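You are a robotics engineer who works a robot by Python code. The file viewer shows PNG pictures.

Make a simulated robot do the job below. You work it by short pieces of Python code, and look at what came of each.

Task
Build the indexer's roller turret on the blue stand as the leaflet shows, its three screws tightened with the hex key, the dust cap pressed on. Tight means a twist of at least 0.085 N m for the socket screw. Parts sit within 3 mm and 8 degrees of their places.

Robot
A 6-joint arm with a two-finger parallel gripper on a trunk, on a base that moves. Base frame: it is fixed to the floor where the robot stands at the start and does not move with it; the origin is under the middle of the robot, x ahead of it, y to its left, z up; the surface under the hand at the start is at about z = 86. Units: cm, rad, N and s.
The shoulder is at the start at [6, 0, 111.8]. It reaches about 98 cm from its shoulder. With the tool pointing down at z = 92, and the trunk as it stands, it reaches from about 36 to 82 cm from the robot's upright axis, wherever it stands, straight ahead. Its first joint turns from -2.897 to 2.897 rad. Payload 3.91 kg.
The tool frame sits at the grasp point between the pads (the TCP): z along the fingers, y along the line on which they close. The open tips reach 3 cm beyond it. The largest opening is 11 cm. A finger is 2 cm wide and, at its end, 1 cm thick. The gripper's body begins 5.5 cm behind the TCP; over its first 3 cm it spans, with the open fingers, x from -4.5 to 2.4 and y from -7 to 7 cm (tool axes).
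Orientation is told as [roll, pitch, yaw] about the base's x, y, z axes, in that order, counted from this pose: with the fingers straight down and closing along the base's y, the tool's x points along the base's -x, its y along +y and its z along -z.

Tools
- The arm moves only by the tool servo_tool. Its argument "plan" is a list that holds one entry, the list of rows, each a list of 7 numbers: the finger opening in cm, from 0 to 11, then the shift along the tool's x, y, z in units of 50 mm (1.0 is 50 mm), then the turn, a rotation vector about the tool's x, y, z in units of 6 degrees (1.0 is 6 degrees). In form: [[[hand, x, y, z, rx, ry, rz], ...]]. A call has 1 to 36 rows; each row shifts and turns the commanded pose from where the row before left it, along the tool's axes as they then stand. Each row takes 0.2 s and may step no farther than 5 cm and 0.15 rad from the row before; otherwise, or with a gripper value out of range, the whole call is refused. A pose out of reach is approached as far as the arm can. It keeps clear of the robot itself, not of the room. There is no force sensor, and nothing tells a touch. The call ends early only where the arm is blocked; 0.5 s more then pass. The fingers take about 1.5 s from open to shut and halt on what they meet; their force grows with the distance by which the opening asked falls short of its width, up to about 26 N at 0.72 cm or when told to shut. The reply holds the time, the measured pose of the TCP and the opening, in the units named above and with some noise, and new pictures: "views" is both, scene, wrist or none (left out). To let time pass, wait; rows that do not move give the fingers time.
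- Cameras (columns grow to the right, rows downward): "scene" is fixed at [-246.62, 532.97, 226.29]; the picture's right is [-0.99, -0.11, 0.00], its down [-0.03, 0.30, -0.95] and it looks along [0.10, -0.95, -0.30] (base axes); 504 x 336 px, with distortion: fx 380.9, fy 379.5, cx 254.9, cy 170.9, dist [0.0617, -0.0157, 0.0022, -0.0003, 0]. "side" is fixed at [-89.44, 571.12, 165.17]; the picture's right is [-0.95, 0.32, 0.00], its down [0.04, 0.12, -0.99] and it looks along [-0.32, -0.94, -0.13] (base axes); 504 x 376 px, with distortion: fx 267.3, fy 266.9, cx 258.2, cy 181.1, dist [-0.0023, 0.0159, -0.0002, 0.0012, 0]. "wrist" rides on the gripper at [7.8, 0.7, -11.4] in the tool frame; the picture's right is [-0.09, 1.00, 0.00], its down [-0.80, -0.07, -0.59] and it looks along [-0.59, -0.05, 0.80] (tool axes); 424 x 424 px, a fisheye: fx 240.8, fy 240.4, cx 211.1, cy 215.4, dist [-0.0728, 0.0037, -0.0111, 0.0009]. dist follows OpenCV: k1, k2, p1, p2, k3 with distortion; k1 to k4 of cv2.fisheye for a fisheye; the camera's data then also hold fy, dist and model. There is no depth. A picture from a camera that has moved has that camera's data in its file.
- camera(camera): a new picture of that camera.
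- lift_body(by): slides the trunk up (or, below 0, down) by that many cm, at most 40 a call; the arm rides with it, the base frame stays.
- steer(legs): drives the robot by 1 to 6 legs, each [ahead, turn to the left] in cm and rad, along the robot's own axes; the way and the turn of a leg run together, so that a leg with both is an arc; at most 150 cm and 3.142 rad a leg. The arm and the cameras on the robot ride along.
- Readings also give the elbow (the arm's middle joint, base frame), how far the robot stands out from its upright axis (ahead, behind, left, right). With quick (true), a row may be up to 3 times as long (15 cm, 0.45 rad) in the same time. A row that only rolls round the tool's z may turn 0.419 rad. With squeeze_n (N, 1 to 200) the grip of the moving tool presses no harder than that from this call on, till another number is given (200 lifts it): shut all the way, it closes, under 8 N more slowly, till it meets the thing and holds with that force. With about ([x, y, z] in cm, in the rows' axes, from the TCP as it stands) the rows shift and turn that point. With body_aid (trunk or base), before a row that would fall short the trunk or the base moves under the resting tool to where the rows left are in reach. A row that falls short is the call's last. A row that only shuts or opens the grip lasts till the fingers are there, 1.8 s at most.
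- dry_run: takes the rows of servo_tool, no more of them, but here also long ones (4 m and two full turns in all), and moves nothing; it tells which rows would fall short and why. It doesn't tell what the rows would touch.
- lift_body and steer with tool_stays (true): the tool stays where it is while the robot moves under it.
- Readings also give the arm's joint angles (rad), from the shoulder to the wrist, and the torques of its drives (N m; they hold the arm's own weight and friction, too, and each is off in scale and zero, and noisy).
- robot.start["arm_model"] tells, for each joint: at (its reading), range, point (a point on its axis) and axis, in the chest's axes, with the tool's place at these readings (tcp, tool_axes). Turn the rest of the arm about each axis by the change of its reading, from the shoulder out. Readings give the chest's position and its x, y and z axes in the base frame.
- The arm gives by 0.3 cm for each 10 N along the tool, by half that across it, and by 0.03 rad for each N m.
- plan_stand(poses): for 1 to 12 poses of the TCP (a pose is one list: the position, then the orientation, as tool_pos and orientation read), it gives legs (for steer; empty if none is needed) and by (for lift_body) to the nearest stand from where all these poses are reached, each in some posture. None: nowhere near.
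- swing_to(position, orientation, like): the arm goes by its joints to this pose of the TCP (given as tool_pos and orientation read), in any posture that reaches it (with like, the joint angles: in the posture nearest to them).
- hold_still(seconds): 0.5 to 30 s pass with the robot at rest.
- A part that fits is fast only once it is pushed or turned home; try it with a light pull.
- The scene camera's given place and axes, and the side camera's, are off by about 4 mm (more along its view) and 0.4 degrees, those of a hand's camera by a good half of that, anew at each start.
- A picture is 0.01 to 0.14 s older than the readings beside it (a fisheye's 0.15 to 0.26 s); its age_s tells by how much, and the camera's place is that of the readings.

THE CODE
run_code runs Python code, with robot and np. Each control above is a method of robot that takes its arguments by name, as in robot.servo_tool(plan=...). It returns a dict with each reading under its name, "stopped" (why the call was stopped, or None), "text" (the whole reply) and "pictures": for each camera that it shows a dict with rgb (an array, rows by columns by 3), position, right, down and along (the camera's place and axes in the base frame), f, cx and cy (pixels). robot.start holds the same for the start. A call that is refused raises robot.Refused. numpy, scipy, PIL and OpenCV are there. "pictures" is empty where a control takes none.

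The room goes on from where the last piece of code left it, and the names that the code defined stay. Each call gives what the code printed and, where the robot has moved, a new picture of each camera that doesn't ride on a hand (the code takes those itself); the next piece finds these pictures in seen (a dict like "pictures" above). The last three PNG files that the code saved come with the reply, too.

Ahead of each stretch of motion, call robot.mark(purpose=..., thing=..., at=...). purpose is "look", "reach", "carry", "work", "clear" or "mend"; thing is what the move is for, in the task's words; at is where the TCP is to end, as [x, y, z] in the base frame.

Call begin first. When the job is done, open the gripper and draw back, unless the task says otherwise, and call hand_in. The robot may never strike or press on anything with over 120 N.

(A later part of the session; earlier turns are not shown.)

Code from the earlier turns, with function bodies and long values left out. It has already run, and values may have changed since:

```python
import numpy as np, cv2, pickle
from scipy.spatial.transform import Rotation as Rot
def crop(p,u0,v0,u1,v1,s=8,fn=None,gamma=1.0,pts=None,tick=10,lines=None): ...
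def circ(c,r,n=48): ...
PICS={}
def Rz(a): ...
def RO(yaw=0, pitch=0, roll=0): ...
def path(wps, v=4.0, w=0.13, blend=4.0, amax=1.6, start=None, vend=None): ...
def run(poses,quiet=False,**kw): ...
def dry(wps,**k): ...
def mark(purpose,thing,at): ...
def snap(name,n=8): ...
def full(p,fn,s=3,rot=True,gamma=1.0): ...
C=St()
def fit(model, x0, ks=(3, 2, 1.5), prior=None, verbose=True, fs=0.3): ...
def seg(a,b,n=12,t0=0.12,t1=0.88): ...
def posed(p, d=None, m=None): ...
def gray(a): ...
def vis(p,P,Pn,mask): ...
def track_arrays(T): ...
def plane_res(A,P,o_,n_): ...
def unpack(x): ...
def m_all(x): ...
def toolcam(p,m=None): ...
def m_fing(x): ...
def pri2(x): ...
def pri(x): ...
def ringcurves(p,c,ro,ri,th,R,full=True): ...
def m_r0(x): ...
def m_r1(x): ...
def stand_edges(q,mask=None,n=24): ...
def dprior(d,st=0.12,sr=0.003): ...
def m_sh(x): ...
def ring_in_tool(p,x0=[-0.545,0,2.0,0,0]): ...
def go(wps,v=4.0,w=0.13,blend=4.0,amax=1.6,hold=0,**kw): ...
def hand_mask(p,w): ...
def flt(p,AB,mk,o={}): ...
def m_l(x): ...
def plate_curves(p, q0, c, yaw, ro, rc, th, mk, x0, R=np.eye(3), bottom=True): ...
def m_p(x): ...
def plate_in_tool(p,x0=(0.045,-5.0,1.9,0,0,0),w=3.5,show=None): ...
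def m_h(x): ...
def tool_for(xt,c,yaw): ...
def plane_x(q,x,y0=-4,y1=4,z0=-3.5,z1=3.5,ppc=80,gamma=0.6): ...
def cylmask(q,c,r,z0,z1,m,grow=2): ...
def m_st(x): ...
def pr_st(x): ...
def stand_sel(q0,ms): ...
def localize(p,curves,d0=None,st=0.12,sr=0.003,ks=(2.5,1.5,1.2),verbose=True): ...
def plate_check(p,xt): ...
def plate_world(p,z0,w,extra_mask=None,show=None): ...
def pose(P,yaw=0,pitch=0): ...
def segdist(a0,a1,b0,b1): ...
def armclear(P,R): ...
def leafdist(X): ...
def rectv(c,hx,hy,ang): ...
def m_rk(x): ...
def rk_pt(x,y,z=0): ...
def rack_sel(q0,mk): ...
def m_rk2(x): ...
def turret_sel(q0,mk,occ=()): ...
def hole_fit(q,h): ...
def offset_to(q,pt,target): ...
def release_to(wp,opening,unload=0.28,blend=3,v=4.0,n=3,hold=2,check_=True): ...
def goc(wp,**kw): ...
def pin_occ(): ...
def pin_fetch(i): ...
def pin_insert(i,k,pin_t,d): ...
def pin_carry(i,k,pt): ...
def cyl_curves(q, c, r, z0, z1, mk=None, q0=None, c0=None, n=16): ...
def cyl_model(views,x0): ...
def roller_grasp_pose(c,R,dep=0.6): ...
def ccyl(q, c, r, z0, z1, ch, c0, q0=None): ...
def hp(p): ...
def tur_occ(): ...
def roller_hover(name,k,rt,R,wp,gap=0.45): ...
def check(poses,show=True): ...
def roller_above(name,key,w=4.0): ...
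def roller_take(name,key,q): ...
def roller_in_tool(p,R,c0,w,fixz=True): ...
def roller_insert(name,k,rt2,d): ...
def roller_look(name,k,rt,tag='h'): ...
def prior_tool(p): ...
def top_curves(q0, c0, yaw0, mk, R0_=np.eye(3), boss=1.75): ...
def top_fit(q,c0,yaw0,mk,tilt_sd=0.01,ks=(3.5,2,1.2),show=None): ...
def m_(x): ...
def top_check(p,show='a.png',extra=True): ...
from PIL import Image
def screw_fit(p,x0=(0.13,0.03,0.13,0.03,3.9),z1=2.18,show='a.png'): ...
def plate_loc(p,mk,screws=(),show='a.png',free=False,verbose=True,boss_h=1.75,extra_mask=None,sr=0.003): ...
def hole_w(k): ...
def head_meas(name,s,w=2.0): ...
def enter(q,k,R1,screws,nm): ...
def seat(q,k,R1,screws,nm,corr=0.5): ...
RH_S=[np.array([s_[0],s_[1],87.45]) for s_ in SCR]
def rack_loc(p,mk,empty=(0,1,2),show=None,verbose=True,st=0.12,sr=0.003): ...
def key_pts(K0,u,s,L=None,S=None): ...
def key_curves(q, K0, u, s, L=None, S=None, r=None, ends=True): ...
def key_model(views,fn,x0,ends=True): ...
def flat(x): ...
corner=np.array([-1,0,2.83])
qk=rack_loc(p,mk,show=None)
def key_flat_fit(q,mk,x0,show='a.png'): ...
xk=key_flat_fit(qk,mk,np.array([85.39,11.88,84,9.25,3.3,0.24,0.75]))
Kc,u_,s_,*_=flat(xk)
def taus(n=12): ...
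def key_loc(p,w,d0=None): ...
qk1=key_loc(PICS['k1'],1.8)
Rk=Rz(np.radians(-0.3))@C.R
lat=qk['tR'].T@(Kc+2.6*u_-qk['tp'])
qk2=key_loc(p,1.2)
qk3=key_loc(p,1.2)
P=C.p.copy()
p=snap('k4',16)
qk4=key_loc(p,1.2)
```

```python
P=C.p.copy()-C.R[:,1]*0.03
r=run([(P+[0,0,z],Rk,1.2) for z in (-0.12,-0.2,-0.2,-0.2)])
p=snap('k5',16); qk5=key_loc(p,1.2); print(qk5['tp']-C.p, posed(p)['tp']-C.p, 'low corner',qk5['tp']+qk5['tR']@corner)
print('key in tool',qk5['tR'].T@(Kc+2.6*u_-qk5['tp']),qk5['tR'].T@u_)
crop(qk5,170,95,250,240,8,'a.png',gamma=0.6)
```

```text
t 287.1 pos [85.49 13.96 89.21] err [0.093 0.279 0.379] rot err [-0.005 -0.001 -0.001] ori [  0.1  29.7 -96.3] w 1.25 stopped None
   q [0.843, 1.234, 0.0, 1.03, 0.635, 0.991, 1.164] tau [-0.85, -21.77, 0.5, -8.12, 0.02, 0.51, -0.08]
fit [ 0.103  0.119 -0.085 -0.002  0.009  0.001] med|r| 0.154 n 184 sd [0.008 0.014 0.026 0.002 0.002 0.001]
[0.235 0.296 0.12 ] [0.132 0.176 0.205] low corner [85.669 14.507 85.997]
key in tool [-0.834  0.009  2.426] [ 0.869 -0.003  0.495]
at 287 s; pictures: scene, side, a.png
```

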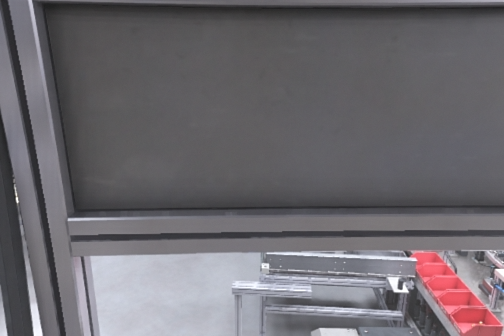

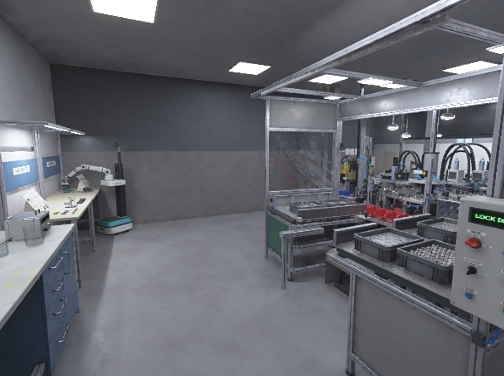

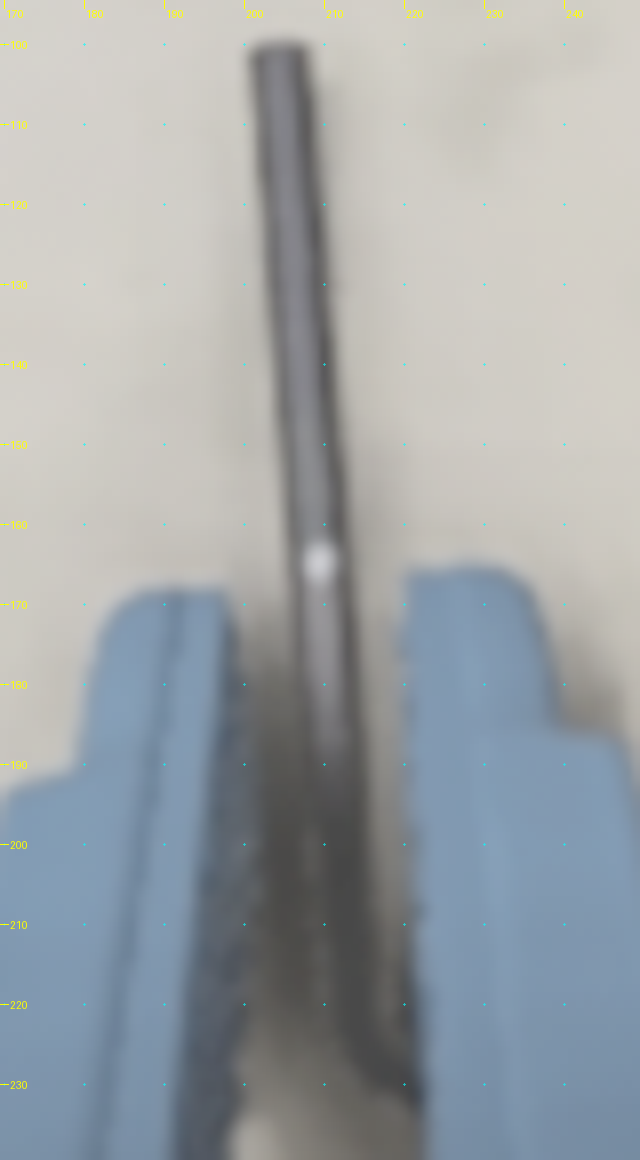

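```python
P=C.p+[0,0,0.07]
r=run([(P,Rk,0)]*5)
p=snap('k6',16); qk6=key_loc(p,0.45); print(qk6['tp']-C.p, 'low corner',qk6['tp']+qk6['tR']@corner)
print('key in tool',qk6['tR'].T@(Kc+2.6*u_-qk6['tp']),qk6['tR'].T@u_)
crop(qk6,150,95,290,250,8,'a.png',gamma=0.6,pts=np.concatenate([c[0] for c in key_curves(qk6,*flat(xk))]))
```

```text
t 288.7 pos [85.47 13.88 89.09] err [0.073 0.199 0.189] rot err [-0.004  0.001  0.001] ori [ -0.1  29.7 -96.3] w 0.5 stopped None
   q [0.845, 1.236, 0.0, 1.03, 0.635, 0.993, 1.164] tau [-0.21, -22.16, 0.26, -8.62, 0.27, 0.06, -0.05]
fit [ 0.112  0.073  0.038 -0.001  0.002  0.   ] med|r| 0.219 n 174 sd [0.01  0.018 0.03  0.002 0.002 0.001]
[0.229 0.223 0.178] low corner [85.677 14.437 86.125]
key in tool [-0.837 -0.004  2.572] [ 0.868 -0.003  0.496]
at 289 s; pictures: scene, side, a.png
```

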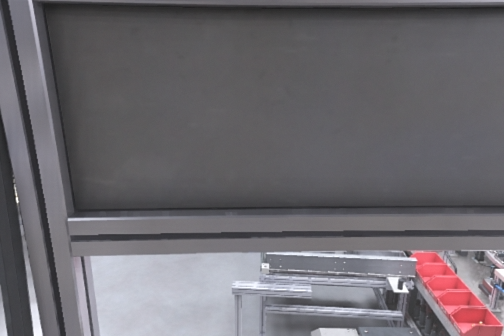

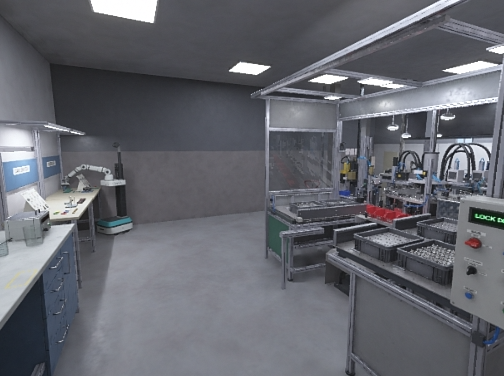

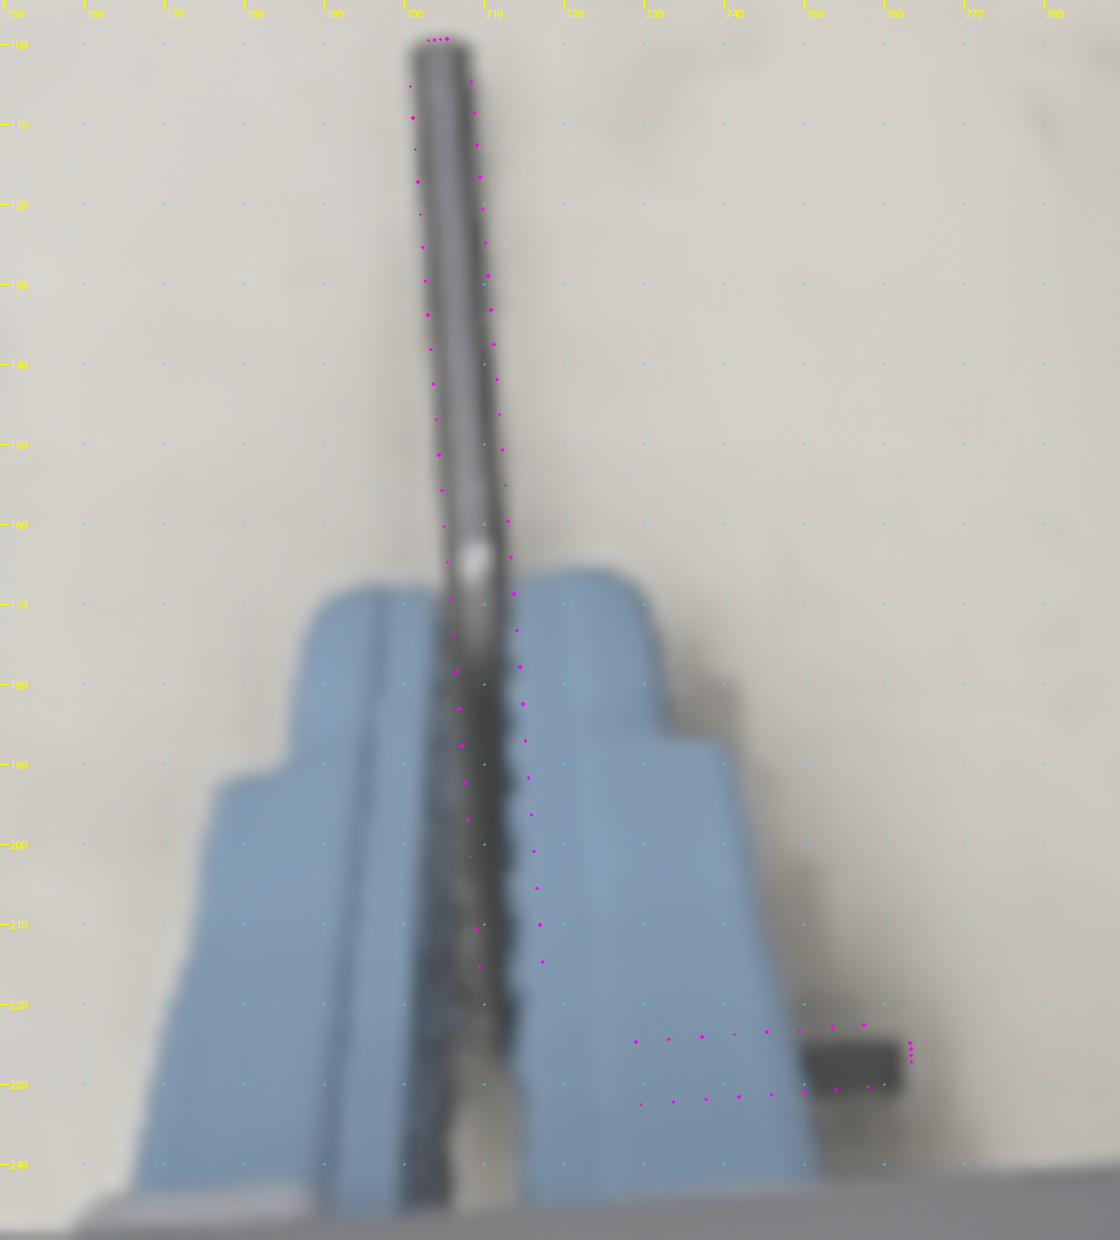

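```python
KEYREST=dict(P=C.p.copy(),R=Rk.copy(),K0=Kc.copy(),u=u_.copy())
mark('carry','hex key',[73.4,41.5,95.0])
P=C.p.copy()
r=run([(P+[0,0,z],Rk,0) for z in (0.2,0.55,1.0,1.4,1.6,1.6,1.6)])
p=snap('k7',16)
def tcam(p):
    tc=dict(toolcam(p)); tc['rgb']=p['rgb']; return tc
a1=np.array(crop(tcam(PICS['k6']),190,92,275,240,7,None,gamma=0.6)); a2=np.array(crop(tcam(p),190,92,275,240,7,None,gamma=0.6))
Image.fromarray(np.hstack([a1,a2])).save('a.png')
```

```text
t 290.2 pos [85.32 13.98 90.62] err [-0.077  0.299  0.119] rot err [-0.005 -0.001 -0.002] ori [  0.1  29.7 -96.4] w 0.5 stopped None
   q [0.845, 1.204, 0.0, 1.051, 0.63, 1.0, 1.171] tau [-0.81, -23.46, 0.63, -9.7, 0.32, 0.5, -0.06]
at 290 s; pictures: scene, side, a.png
```

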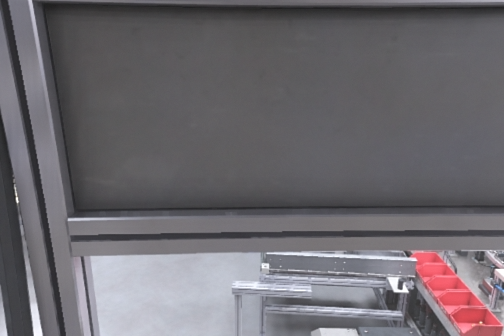

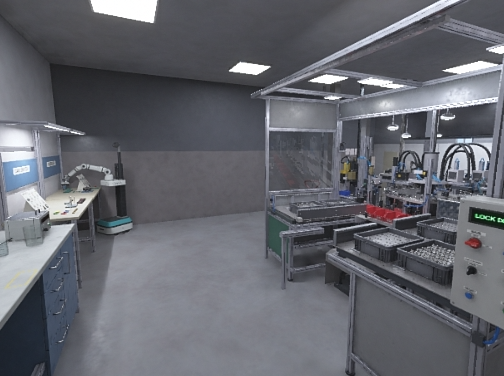

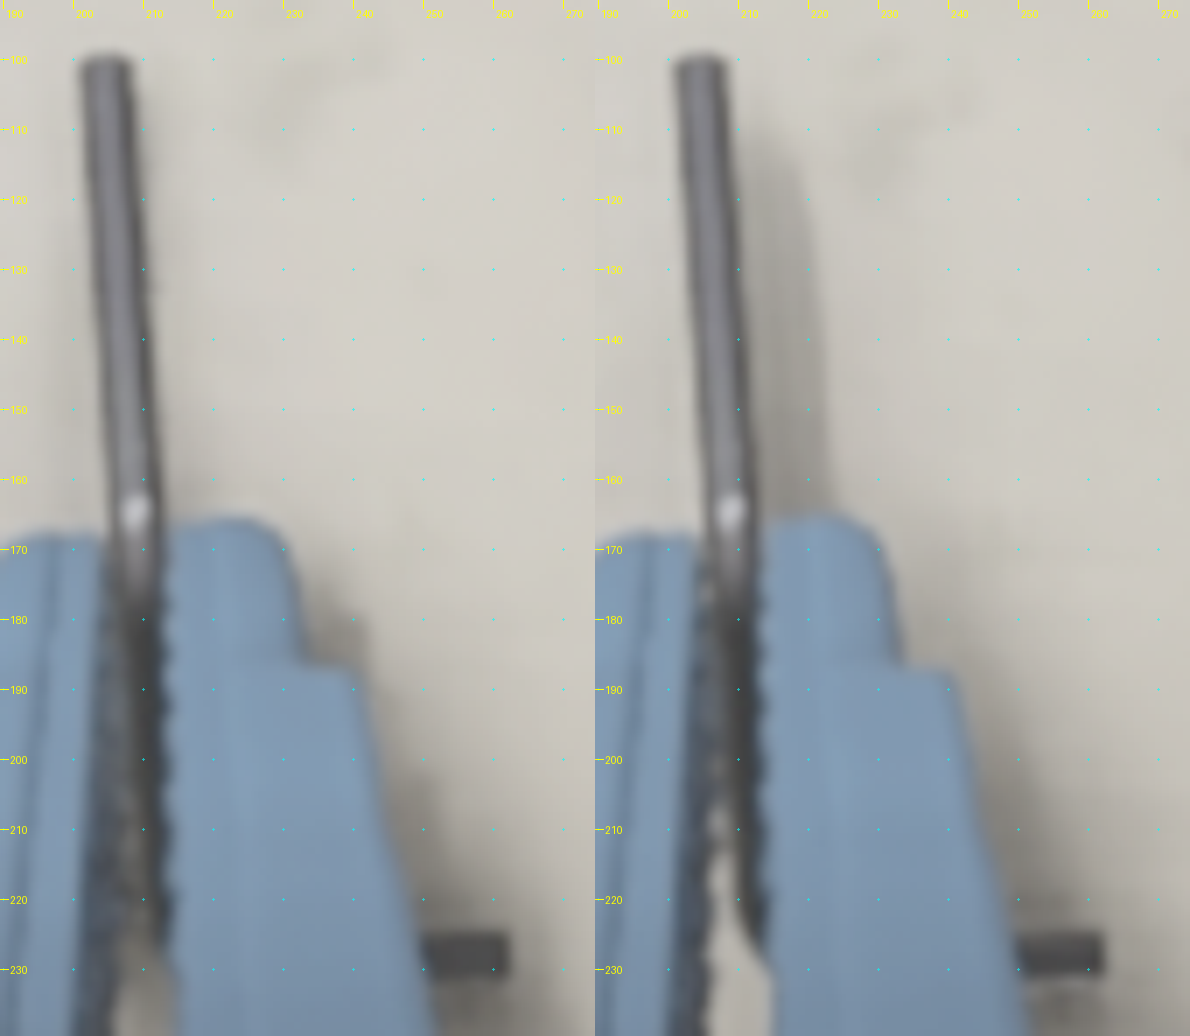

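```python
def key_in_tool(p,nk=2.66,ang=29.8,show='a.png',x0=None):
    tc=tcam(p)
    def kf(x):
        t=np.radians(ang); u=np.array([np.cos(t),x[2],np.sin(t)]); u/=np.linalg.norm(u); n=np.array([-np.sin(t),0,np.cos(t)])
        s=np.cross(n,u); s/=np.linalg.norm(s); s=s*np.sign(s[1])
        K=n*nk+np.array([np.cos(t),0,np.sin(t)])*x[0]+[0,x[1],0]
        return K,u,s,x[3],x[4],x[5]
    def m(x):
        K,u,s,L,S,r_=kf(x); cv=key_curves(tc,K,u,s,L,S,r_); out=[]
        for i in (0,1): out.append((tc,cv[i][0][13:],cv[i][1][13:],dict(thr=4)))
        e=np.cross(s,K-tc['position']); e/=np.linalg.norm(e)
        for sg in (-1,1): out.append((tc,*seg(K+s*2.6+sg*r_*e,K+s*3.05+sg*r_*e,5,0,1),dict(thr=4)))
        out+=[(tc,*cv[4],dict(thr=4)),(tc,*cv[5],dict(thr=4))]
        return out
    x0=np.array([-2.13,0,0,9.17,3.28,0.255]) if x0 is None else x0
    x=fit(m,x0,ks=(3,2,1.2),prior=lambda x:0.02*(x-x0))
    if show: crop(tc,190,92,275,240,7,show,gamma=0.6,pts=np.concatenate([m_[1] for m_ in m(x)]))
    return x,kf(x)
xk7,(Kt,ut,stt,L_,S_,r_)=key_in_tool(PICS['k7']); ktip=Kt+ut*L_; print(Kt,ut,stt,'tip',ktip)
Ri=RO(-88,60.2); print('key dir',Ri@ut,'short',Ri@stt)
Pi=RH_S[0]+[0,0,0.7]-Ri@ktip-np.array([0.1,0.1,0.05]); print(Pi)
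wp=[(C.p+[-0.3,1.5,4.5],RO(-96,-26),0),((80,29,98.5),RO(-93,10),0),(Pi+[0.8,-1.2,2.0],RO(-88.5,55),0),(Pi,Ri,0)]
ps=path(wp,v=3.0,w=0.12,blend=3,amax=1.0); check(ps); print(len(ps))
print(np.array([np.r_[p_[0],p_[0]+p_[1]@ktip] for p_ in ps]).round(1))
Pe=Pi-[0,0,1.4]; check(ps+[(Pe,Ri,0)]); print(Pe+Ri@np.array([7.28,0.67,-11.19]))
dry(wp)
```

```text
fit [-2.147 -0.073  0.007  9.2    3.311  0.268] med|r| 0.057 n 46 sd [0.016 0.029 0.004 0.02  0.031 0.005]
[-3.185 -0.073  1.241] [0.868 0.007 0.497] [-0.006  1.    -0.004] tip [ 4.798 -0.005  5.813]
key dir [ 0.007  0.    -1.   ] short [0.999 0.035 0.007]
[73.164 42.079 95.153]
{'fore': 4.38, 'wrist': 14.36, 'body': 11.01, 'cam': 18.13, 'fing': 20.01, 'wall': 3.99, 'limit': 0.23, 'reach': -0.0, 'table': 2.05, 'dq': 0.16, 'q5min': 0.9} [ 0.03  1.42  0.    0.68 -0.78  1.78  2.36]
17
[[85.3 13.9 91.2 86.1 20.9 88.5]
 [85.2 14.5 92.9 86.  21.4 90. ]
 [84.9 15.8 94.9 85.6 22.5 91.6]
 [84.  18.2 95.8 84.6 24.5 91.7]
 [83.  20.8 96.4 83.5 26.6 91.7]
 [82.1 23.4 97.1 82.5 28.6 91.7]
 [81.1 26.  97.7 81.4 30.5 91.7]
 [80.2 28.4 98.2 80.4 32.3 91.8]
 [79.2 30.5 98.3 79.4 33.5 91.4]
 [78.3 32.3 98.1 78.5 34.5 90.9]
 [77.4 34.  97.9 77.5 35.4 90.5]
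 [76.5 35.8 97.7 76.6 36.3 90.2]
 [75.6 37.6 97.5 75.7 37.2 90. ]
 [74.7 39.4 97.3 74.8 38.1 89.9]
 [73.9 40.9 96.9 74.  38.9 89.6]
 [73.4 41.7 95.7 73.5 39.3 88.6]
 [73.2 42.1 95.2 73.3 39.4 88.1]]
{'fore': 4.38, 'wrist': 14.36, 'body': 11.01, 'cam': 18.13, 'fing': 20.01, 'wall': 3.99, 'limit': 0.23, 'reach': -0.0, 'table': 2.05, 'dq': 0.16, 'q5min': 0.9} [ 0.03  1.45  0.    0.65 -0.78  1.78  2.36]
[73.368 55.422 92.997]
every row is in reach
at 290 s; pictures: scene, side, a.png
```

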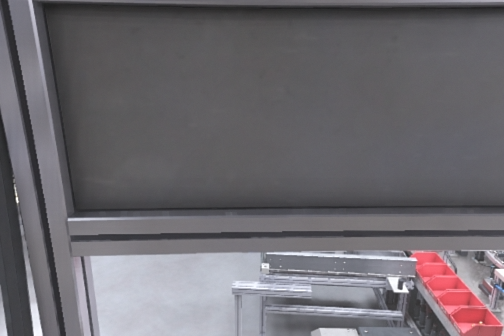

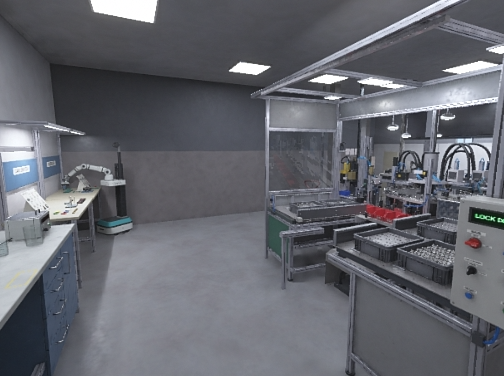

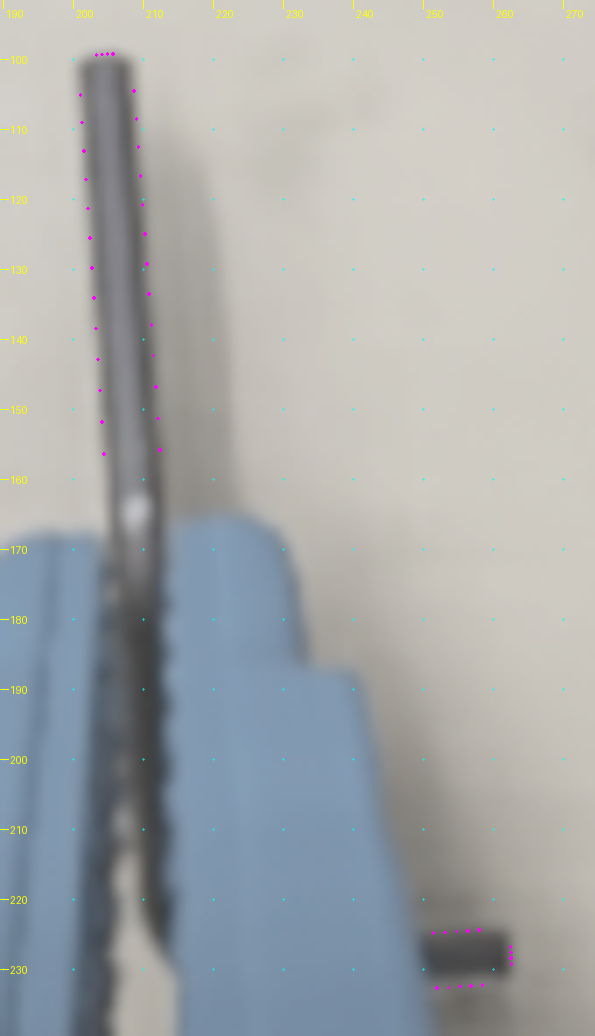

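```python
mark('carry','hex key',Pe)
r=goc(wp,v=3.0,w=0.12,blend=3,amax=1.0,hold=3)
p=snap('k8',24); full(p,'now.png')
xk8,_=key_in_tool(p,x0=xk7,show=None)
q=rack_loc(p,hand_mask(p,0.5),show='a.png'); print(q['tp']-C.p, np.degrees(Rot.from_matrix(q['tR']@C.R.T).as_rotvec()))
print('tip',q['tp']+q['tR']@ktip-RH_S[0])
```

```text
{'fore': 4.38, 'wrist': 14.36, 'body': 11.01, 'cam': 18.13, 'fing': 20.01, 'wall': 3.99, 'limit': 0.23, 'reach': -0.0, 'table': 2.05, 'dq': 0.16, 'q5min': 0.9} [ 0.03  1.42  0.    0.68 -0.78  1.78  2.36]
t 294.3 pos [73.13 42.25 95.21] err [-0.034  0.171  0.057] rot err [-0.004 -0.001  0.002] ori [  0.1 -60.4 -88. ] w 0.5 stopped None
   q [0.024, 1.426, 0.0, 0.654, -0.791, 1.792, 2.349] tau [-0.73, -24.5, 0.59, -9.09, -0.59, 0.74, -0.02]
fit [-2.126 -0.066  0.006  9.179  3.311  0.251] med|r| 0.065 n 50 sd [0.016 0.033 0.005 0.02  0.035 0.004]
fit [ 0.005 -0.102 -0.019 -0.004  0.002  0.003] med|r| 0.167 n 236 sd [0.023 0.027 0.013 0.001 0.002 0.001]
[0.111 0.034 0.064] [-0.48   0.066  0.277]
tip [ 0.016 -0.124  0.736]
at 294 s; pictures: scene, side, now.png, a.png
```

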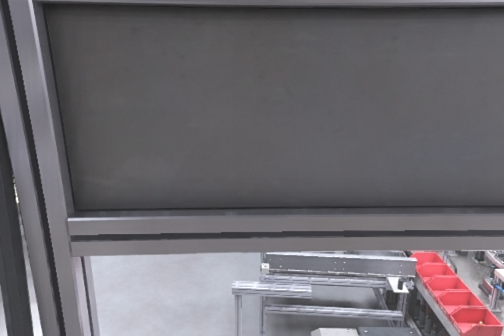

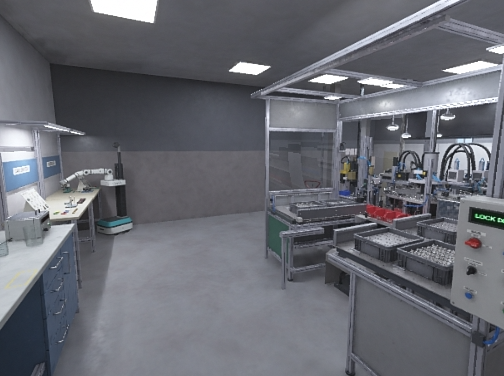

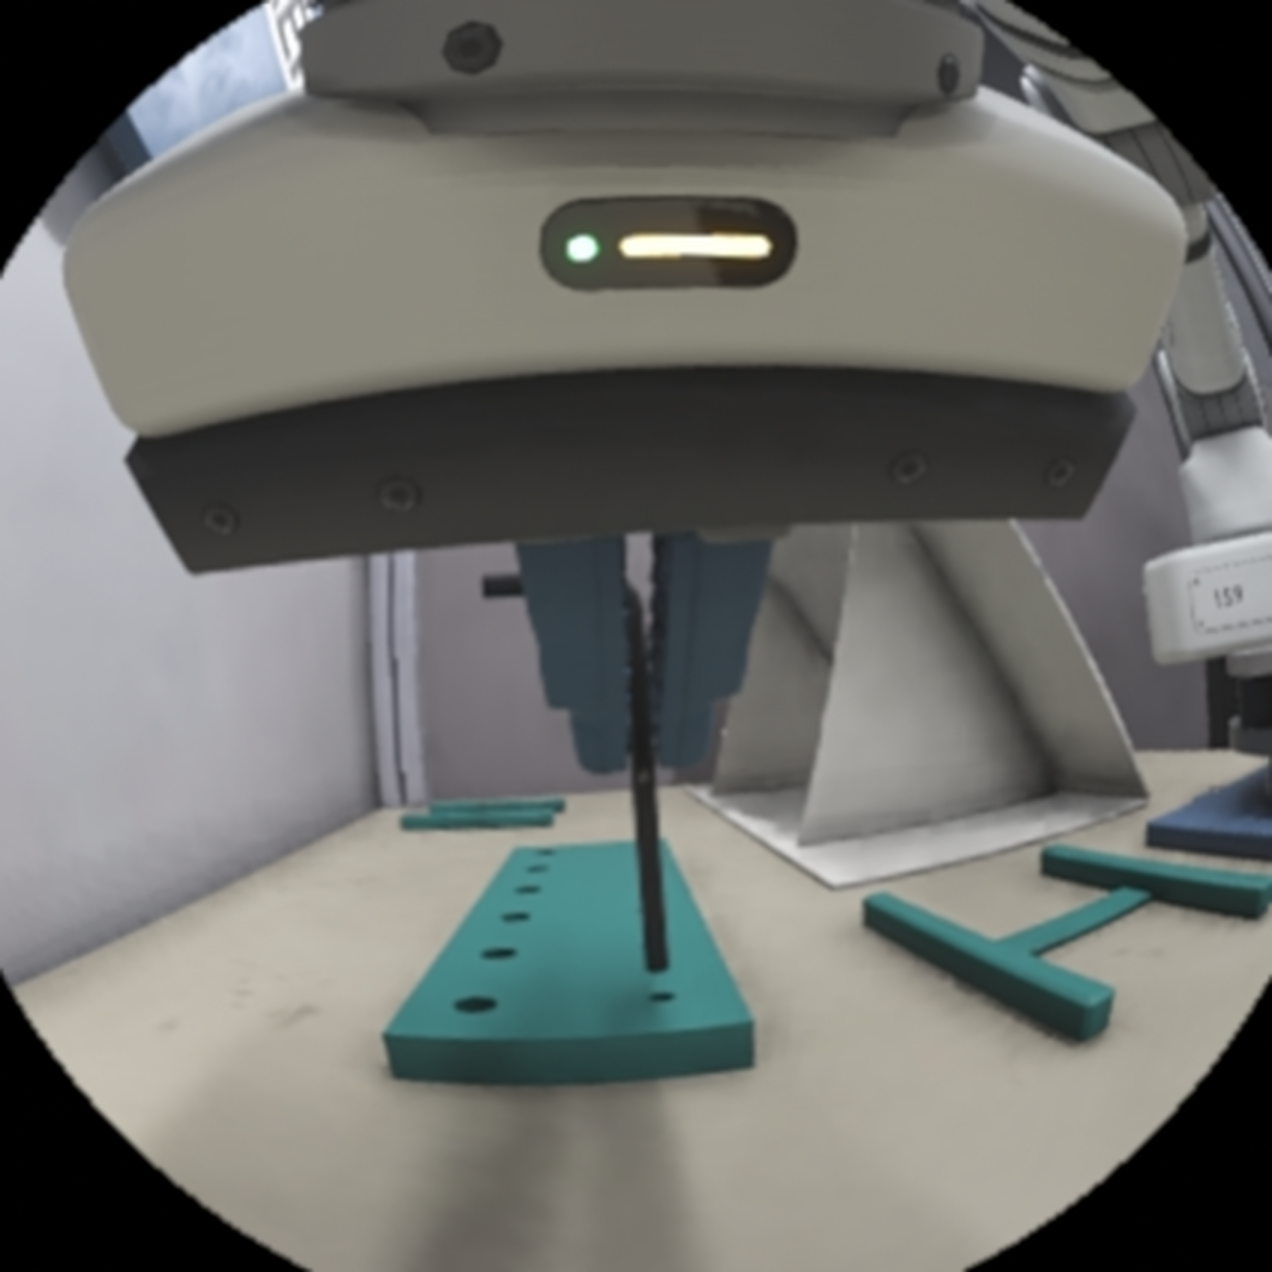

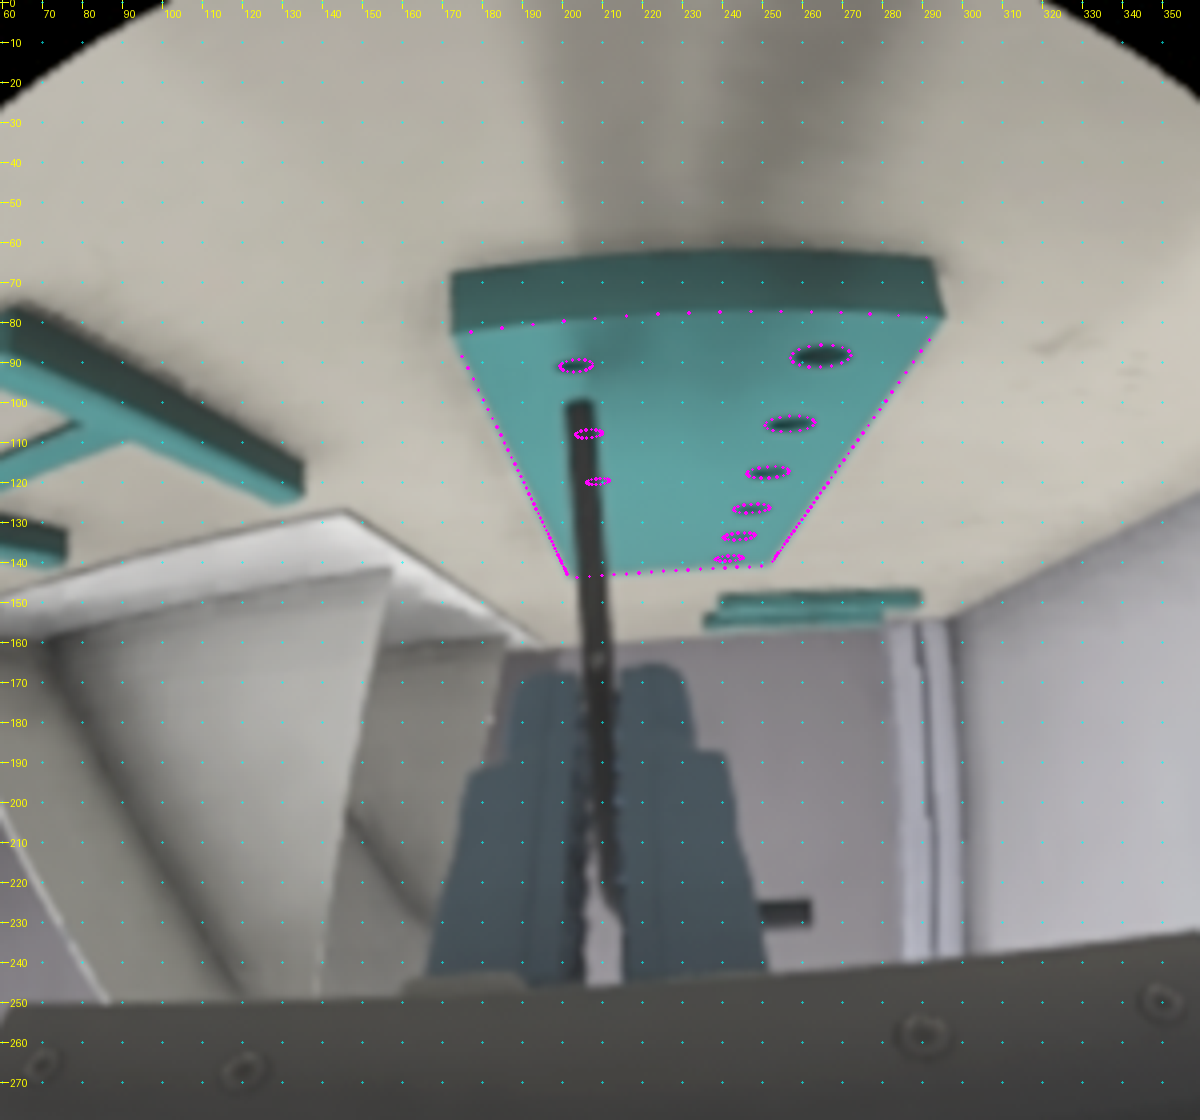

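```python
def tip_vs_hole(p,show='a.png'):
    mk=hand_mask(p,0.5); q=rack_loc(p,mk,empty=(),verbose=False)
    tw=q['tp']+q['tR']@ktip
    print('tool-cmd',(q['tp']-C.p).round(3),'nominal',(posed(p)['tp']-C.p).round(3),'tip-hole',(tw-RH_S[0]).round(3))
    if show: crop(q,190,85,220,115,32,show,gamma=0.6,pts=np.r_[circ(RH_S[0],0.28),circ(tw,0.235)[::2]])
    return q,tw
q,tw=tip_vs_hole(PICS['k8'],'b.png')
P=C.p+[-(tw-RH_S[0])[0],0.05,-(tw-RH_S[0])[2]+0.08]
r=run([(C.p+(P-C.p)*f,Ri,0) for f in (0.4,0.75,0.95,1,1,1)])
p=snap('k9',24); q,tw=tip_vs_hole(p)
```

```text
tool-cmd [0.111 0.026 0.07 ] nominal [0.106 0.137 0.083] tip-hole [ 0.012 -0.132  0.742]
t 295.6 pos [73.2  42.17 94.62] err [0.049 0.041 0.129] rot err [-0.004 -0.001  0.002] ori [  0.1 -60.4 -88. ] w 0.5 stopped None
   q [0.024, 1.445, 0.0, 0.63, -0.791, 1.796, 2.347] tau [-0.73, -24.56, 0.41, -8.53, -0.46, 0.69, -0.05]
tool-cmd [0.193 0.052 0.085] nominal [0.138 0.119 0.112] tip-hole [ 0.079 -0.057  0.096]
at 296 s; pictures: scene, side, b.png, a.png
```

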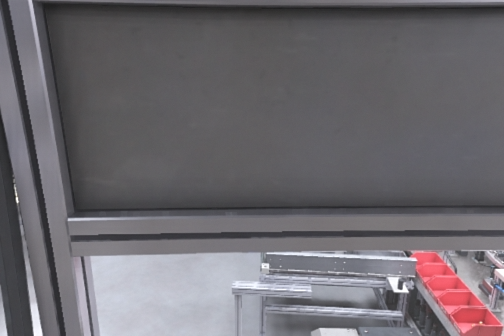

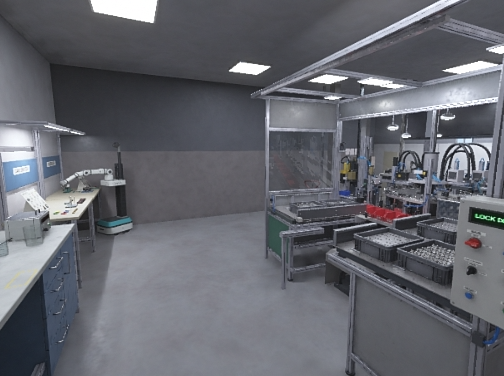

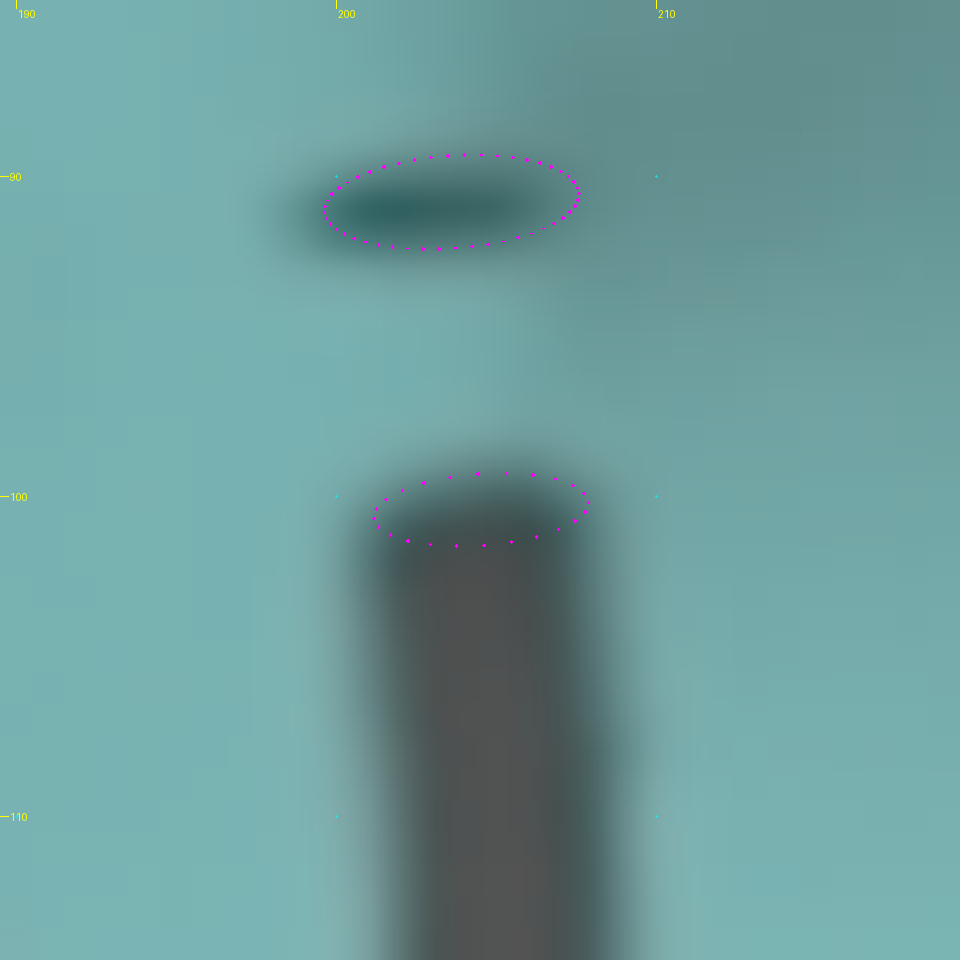

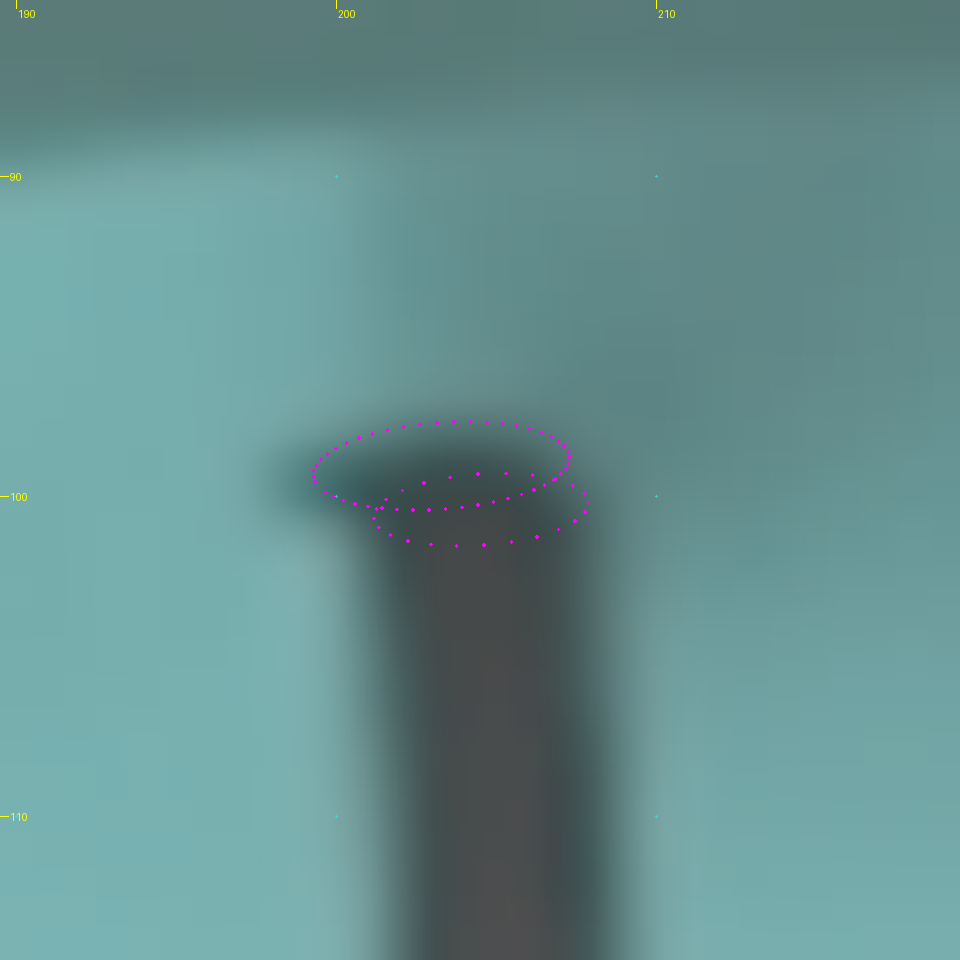

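```python
P=C.p+[-0.1,0.01,0]
r=run([(P+[0,0,z],Ri,0) for z in (0,-0.04,-0.16,-0.28,-0.28,-0.28)])
p=snap('k10',24); q,tw=tip_vs_hole(p)
a1=np.array(crop(tcam(PICS['k9']),235,210,275,245,12,None,gamma=0.6)); a2=np.array(crop(tcam(p),235,210,275,245,12,None,gamma=0.6))
Image.fromarray(np.hstack([a1,a2])).save('b.png')
```

```text
t 296.9 pos [73.05 42.42 94.53] err [-0.001  0.281  0.319] rot err [-0.006 -0.004  0.001] ori [  0.5 -60.6 -88.4] w 0.5 stopped None
   q [0.023, 1.443, 0.0, 0.637, -0.791, 1.792, 2.354] tau [-0.65, -21.67, 0.44, -8.42, 0.09, 0.14, -0.09]
tool-cmd [0.124 0.072 0.341] nominal [0.113 0.187 0.247] tip-hole [-0.059 -0.046  0.08 ]
at 297 s; pictures: scene, side, a.png, b.png
```

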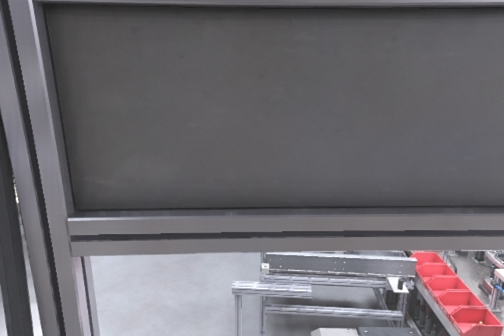

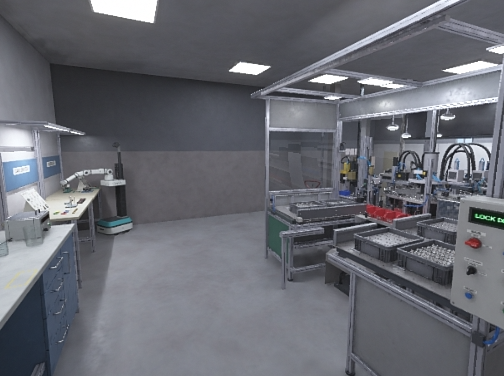

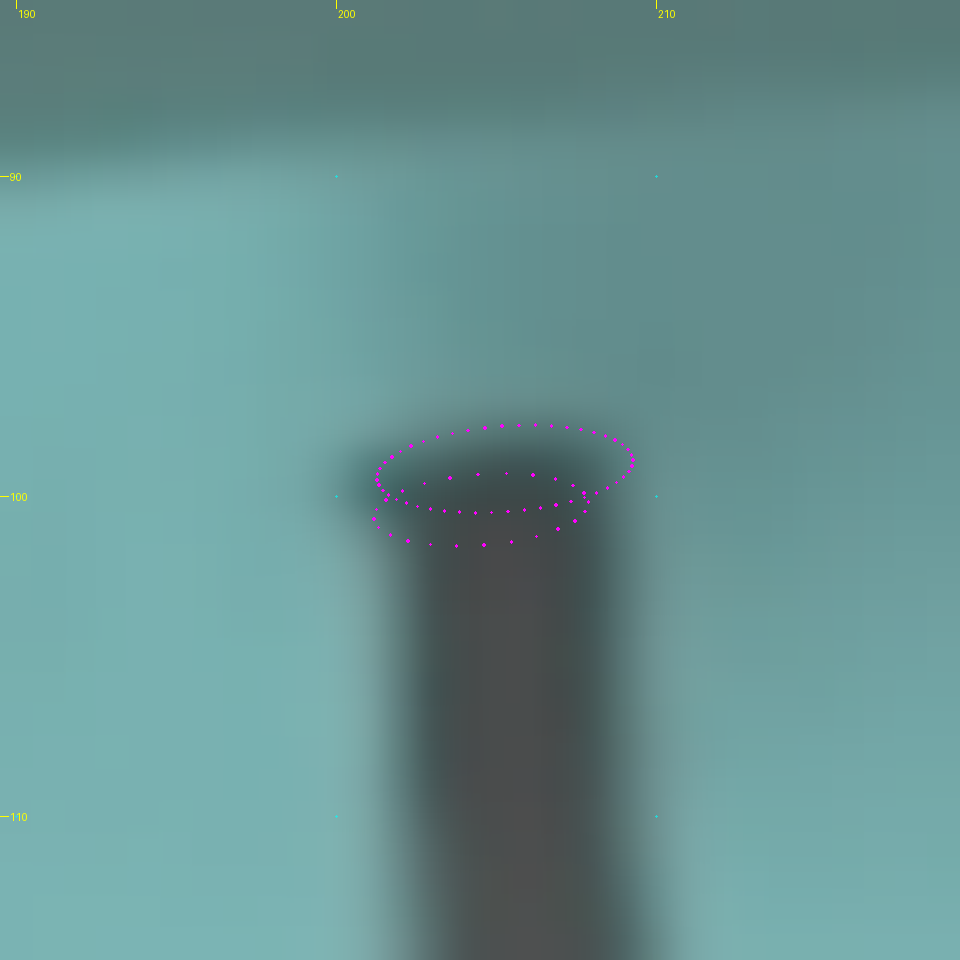

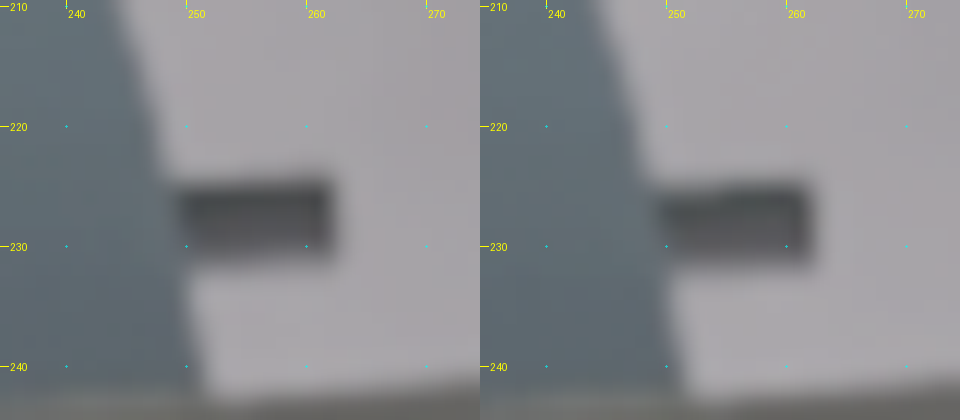

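```python
P0=C.p.copy(); P=P0+[0.015,0.25,0]
r=run([(P0+[0,0,0.22],Ri,0),(P0+[0,0.03,0.42],Ri,0),(P+[0,-0.04,0.46],Ri,0),(P+[0,0,0.42],Ri,0),(P+[0,0,0.38],Ri,0),(P+[0,0,0.38],Ri,0),(P+[0,0,0.38],Ri,0)])
p=snap('k11',24); q,tw=tip_vs_hole(p); xk11,_=key_in_tool(p,x0=xk7,show=None)
```

```text
t 298.4 pos [73.   42.61 94.65] err [-0.066  0.221  0.059] rot err [-0.    -0.001  0.002] ori [  0.1 -60.2 -88. ] w 0.5 stopped None
   q [0.021, 1.443, 0.0, 0.628, -0.785, 1.796, 2.347] tau [-0.92, -24.46, 0.55, -9.78, -0.62, 0.92, -0.08]
tool-cmd [0.125 0.076 0.152] nominal [0.081 0.162 0.128] tip-hole [-0.063  0.268  0.248]
fit [-2.124 -0.083  0.013  9.3    3.32   0.251] med|r| 0.072 n 50 sd [0.016 0.031 0.004 0.02  0.033 0.004]
at 298 s; pictures: scene, side, a.png
```

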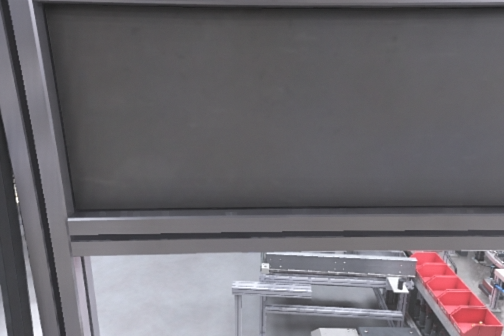

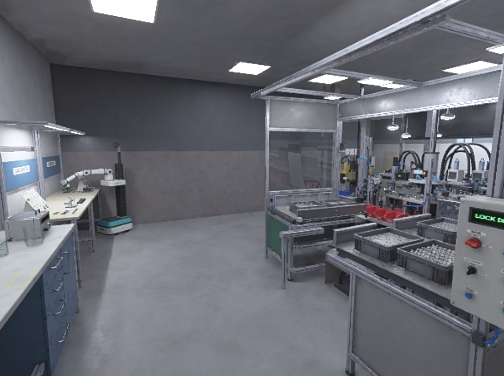

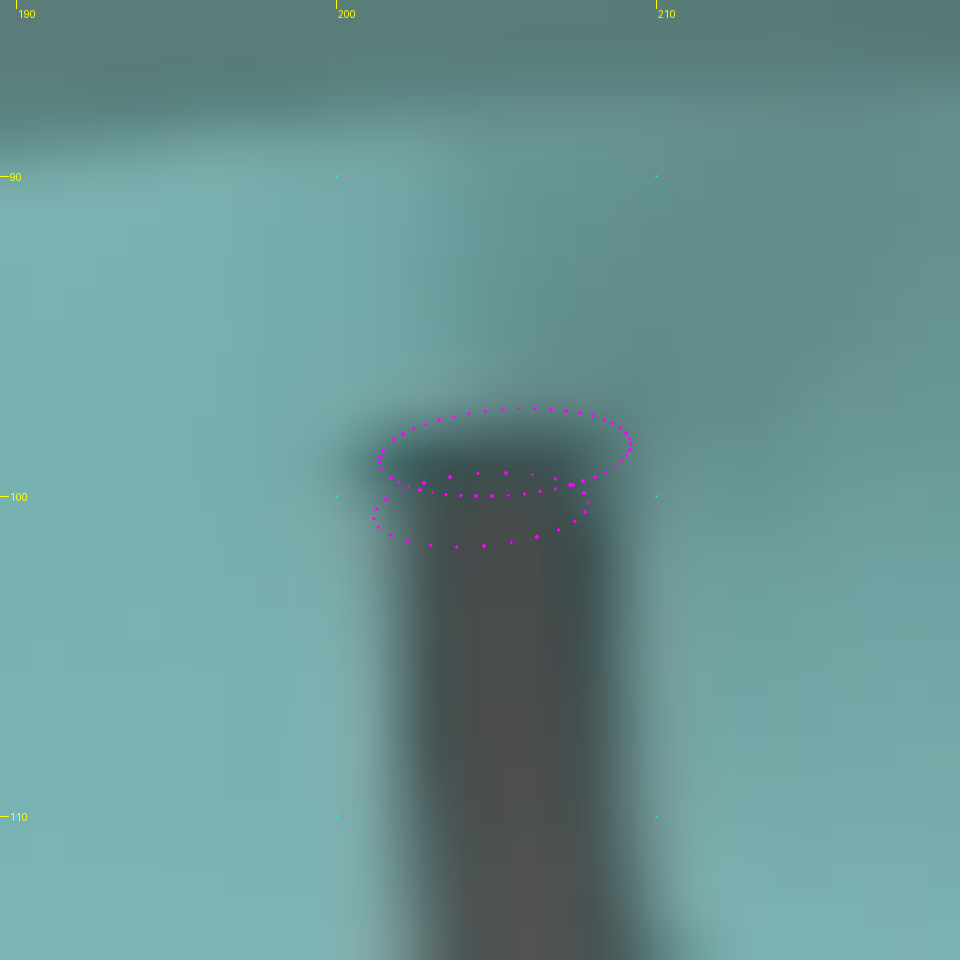

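```python
P=C.p+[-0.02,0,0]
r=run([(P+[0,0,z],Ri,0) for z in (-0.12,-0.25,-0.36,-0.36,-0.36)])
p=snap('k12',24); q,tw=tip_vs_hole(p)
```

```text
t 299.5 pos [73.06 42.75 94.19] err [ 0.014  0.361 -0.041] rot err [-0.    -0.001 -0.   ] ori [  0.1 -60.2 -88.1] w 0.5 stopped None
   q [0.021, 1.452, 0.0, 0.623, -0.785, 1.796, 2.349] tau [-0.87, -24.97, 0.56, -9.5, -0.53, 0.79, -0.04]
tool-cmd [0.14  0.097 0.095] nominal [0.128 0.177 0.074] tip-hole [-0.07   0.288 -0.17 ]
at 300 s; pictures: scene, side, a.png
```

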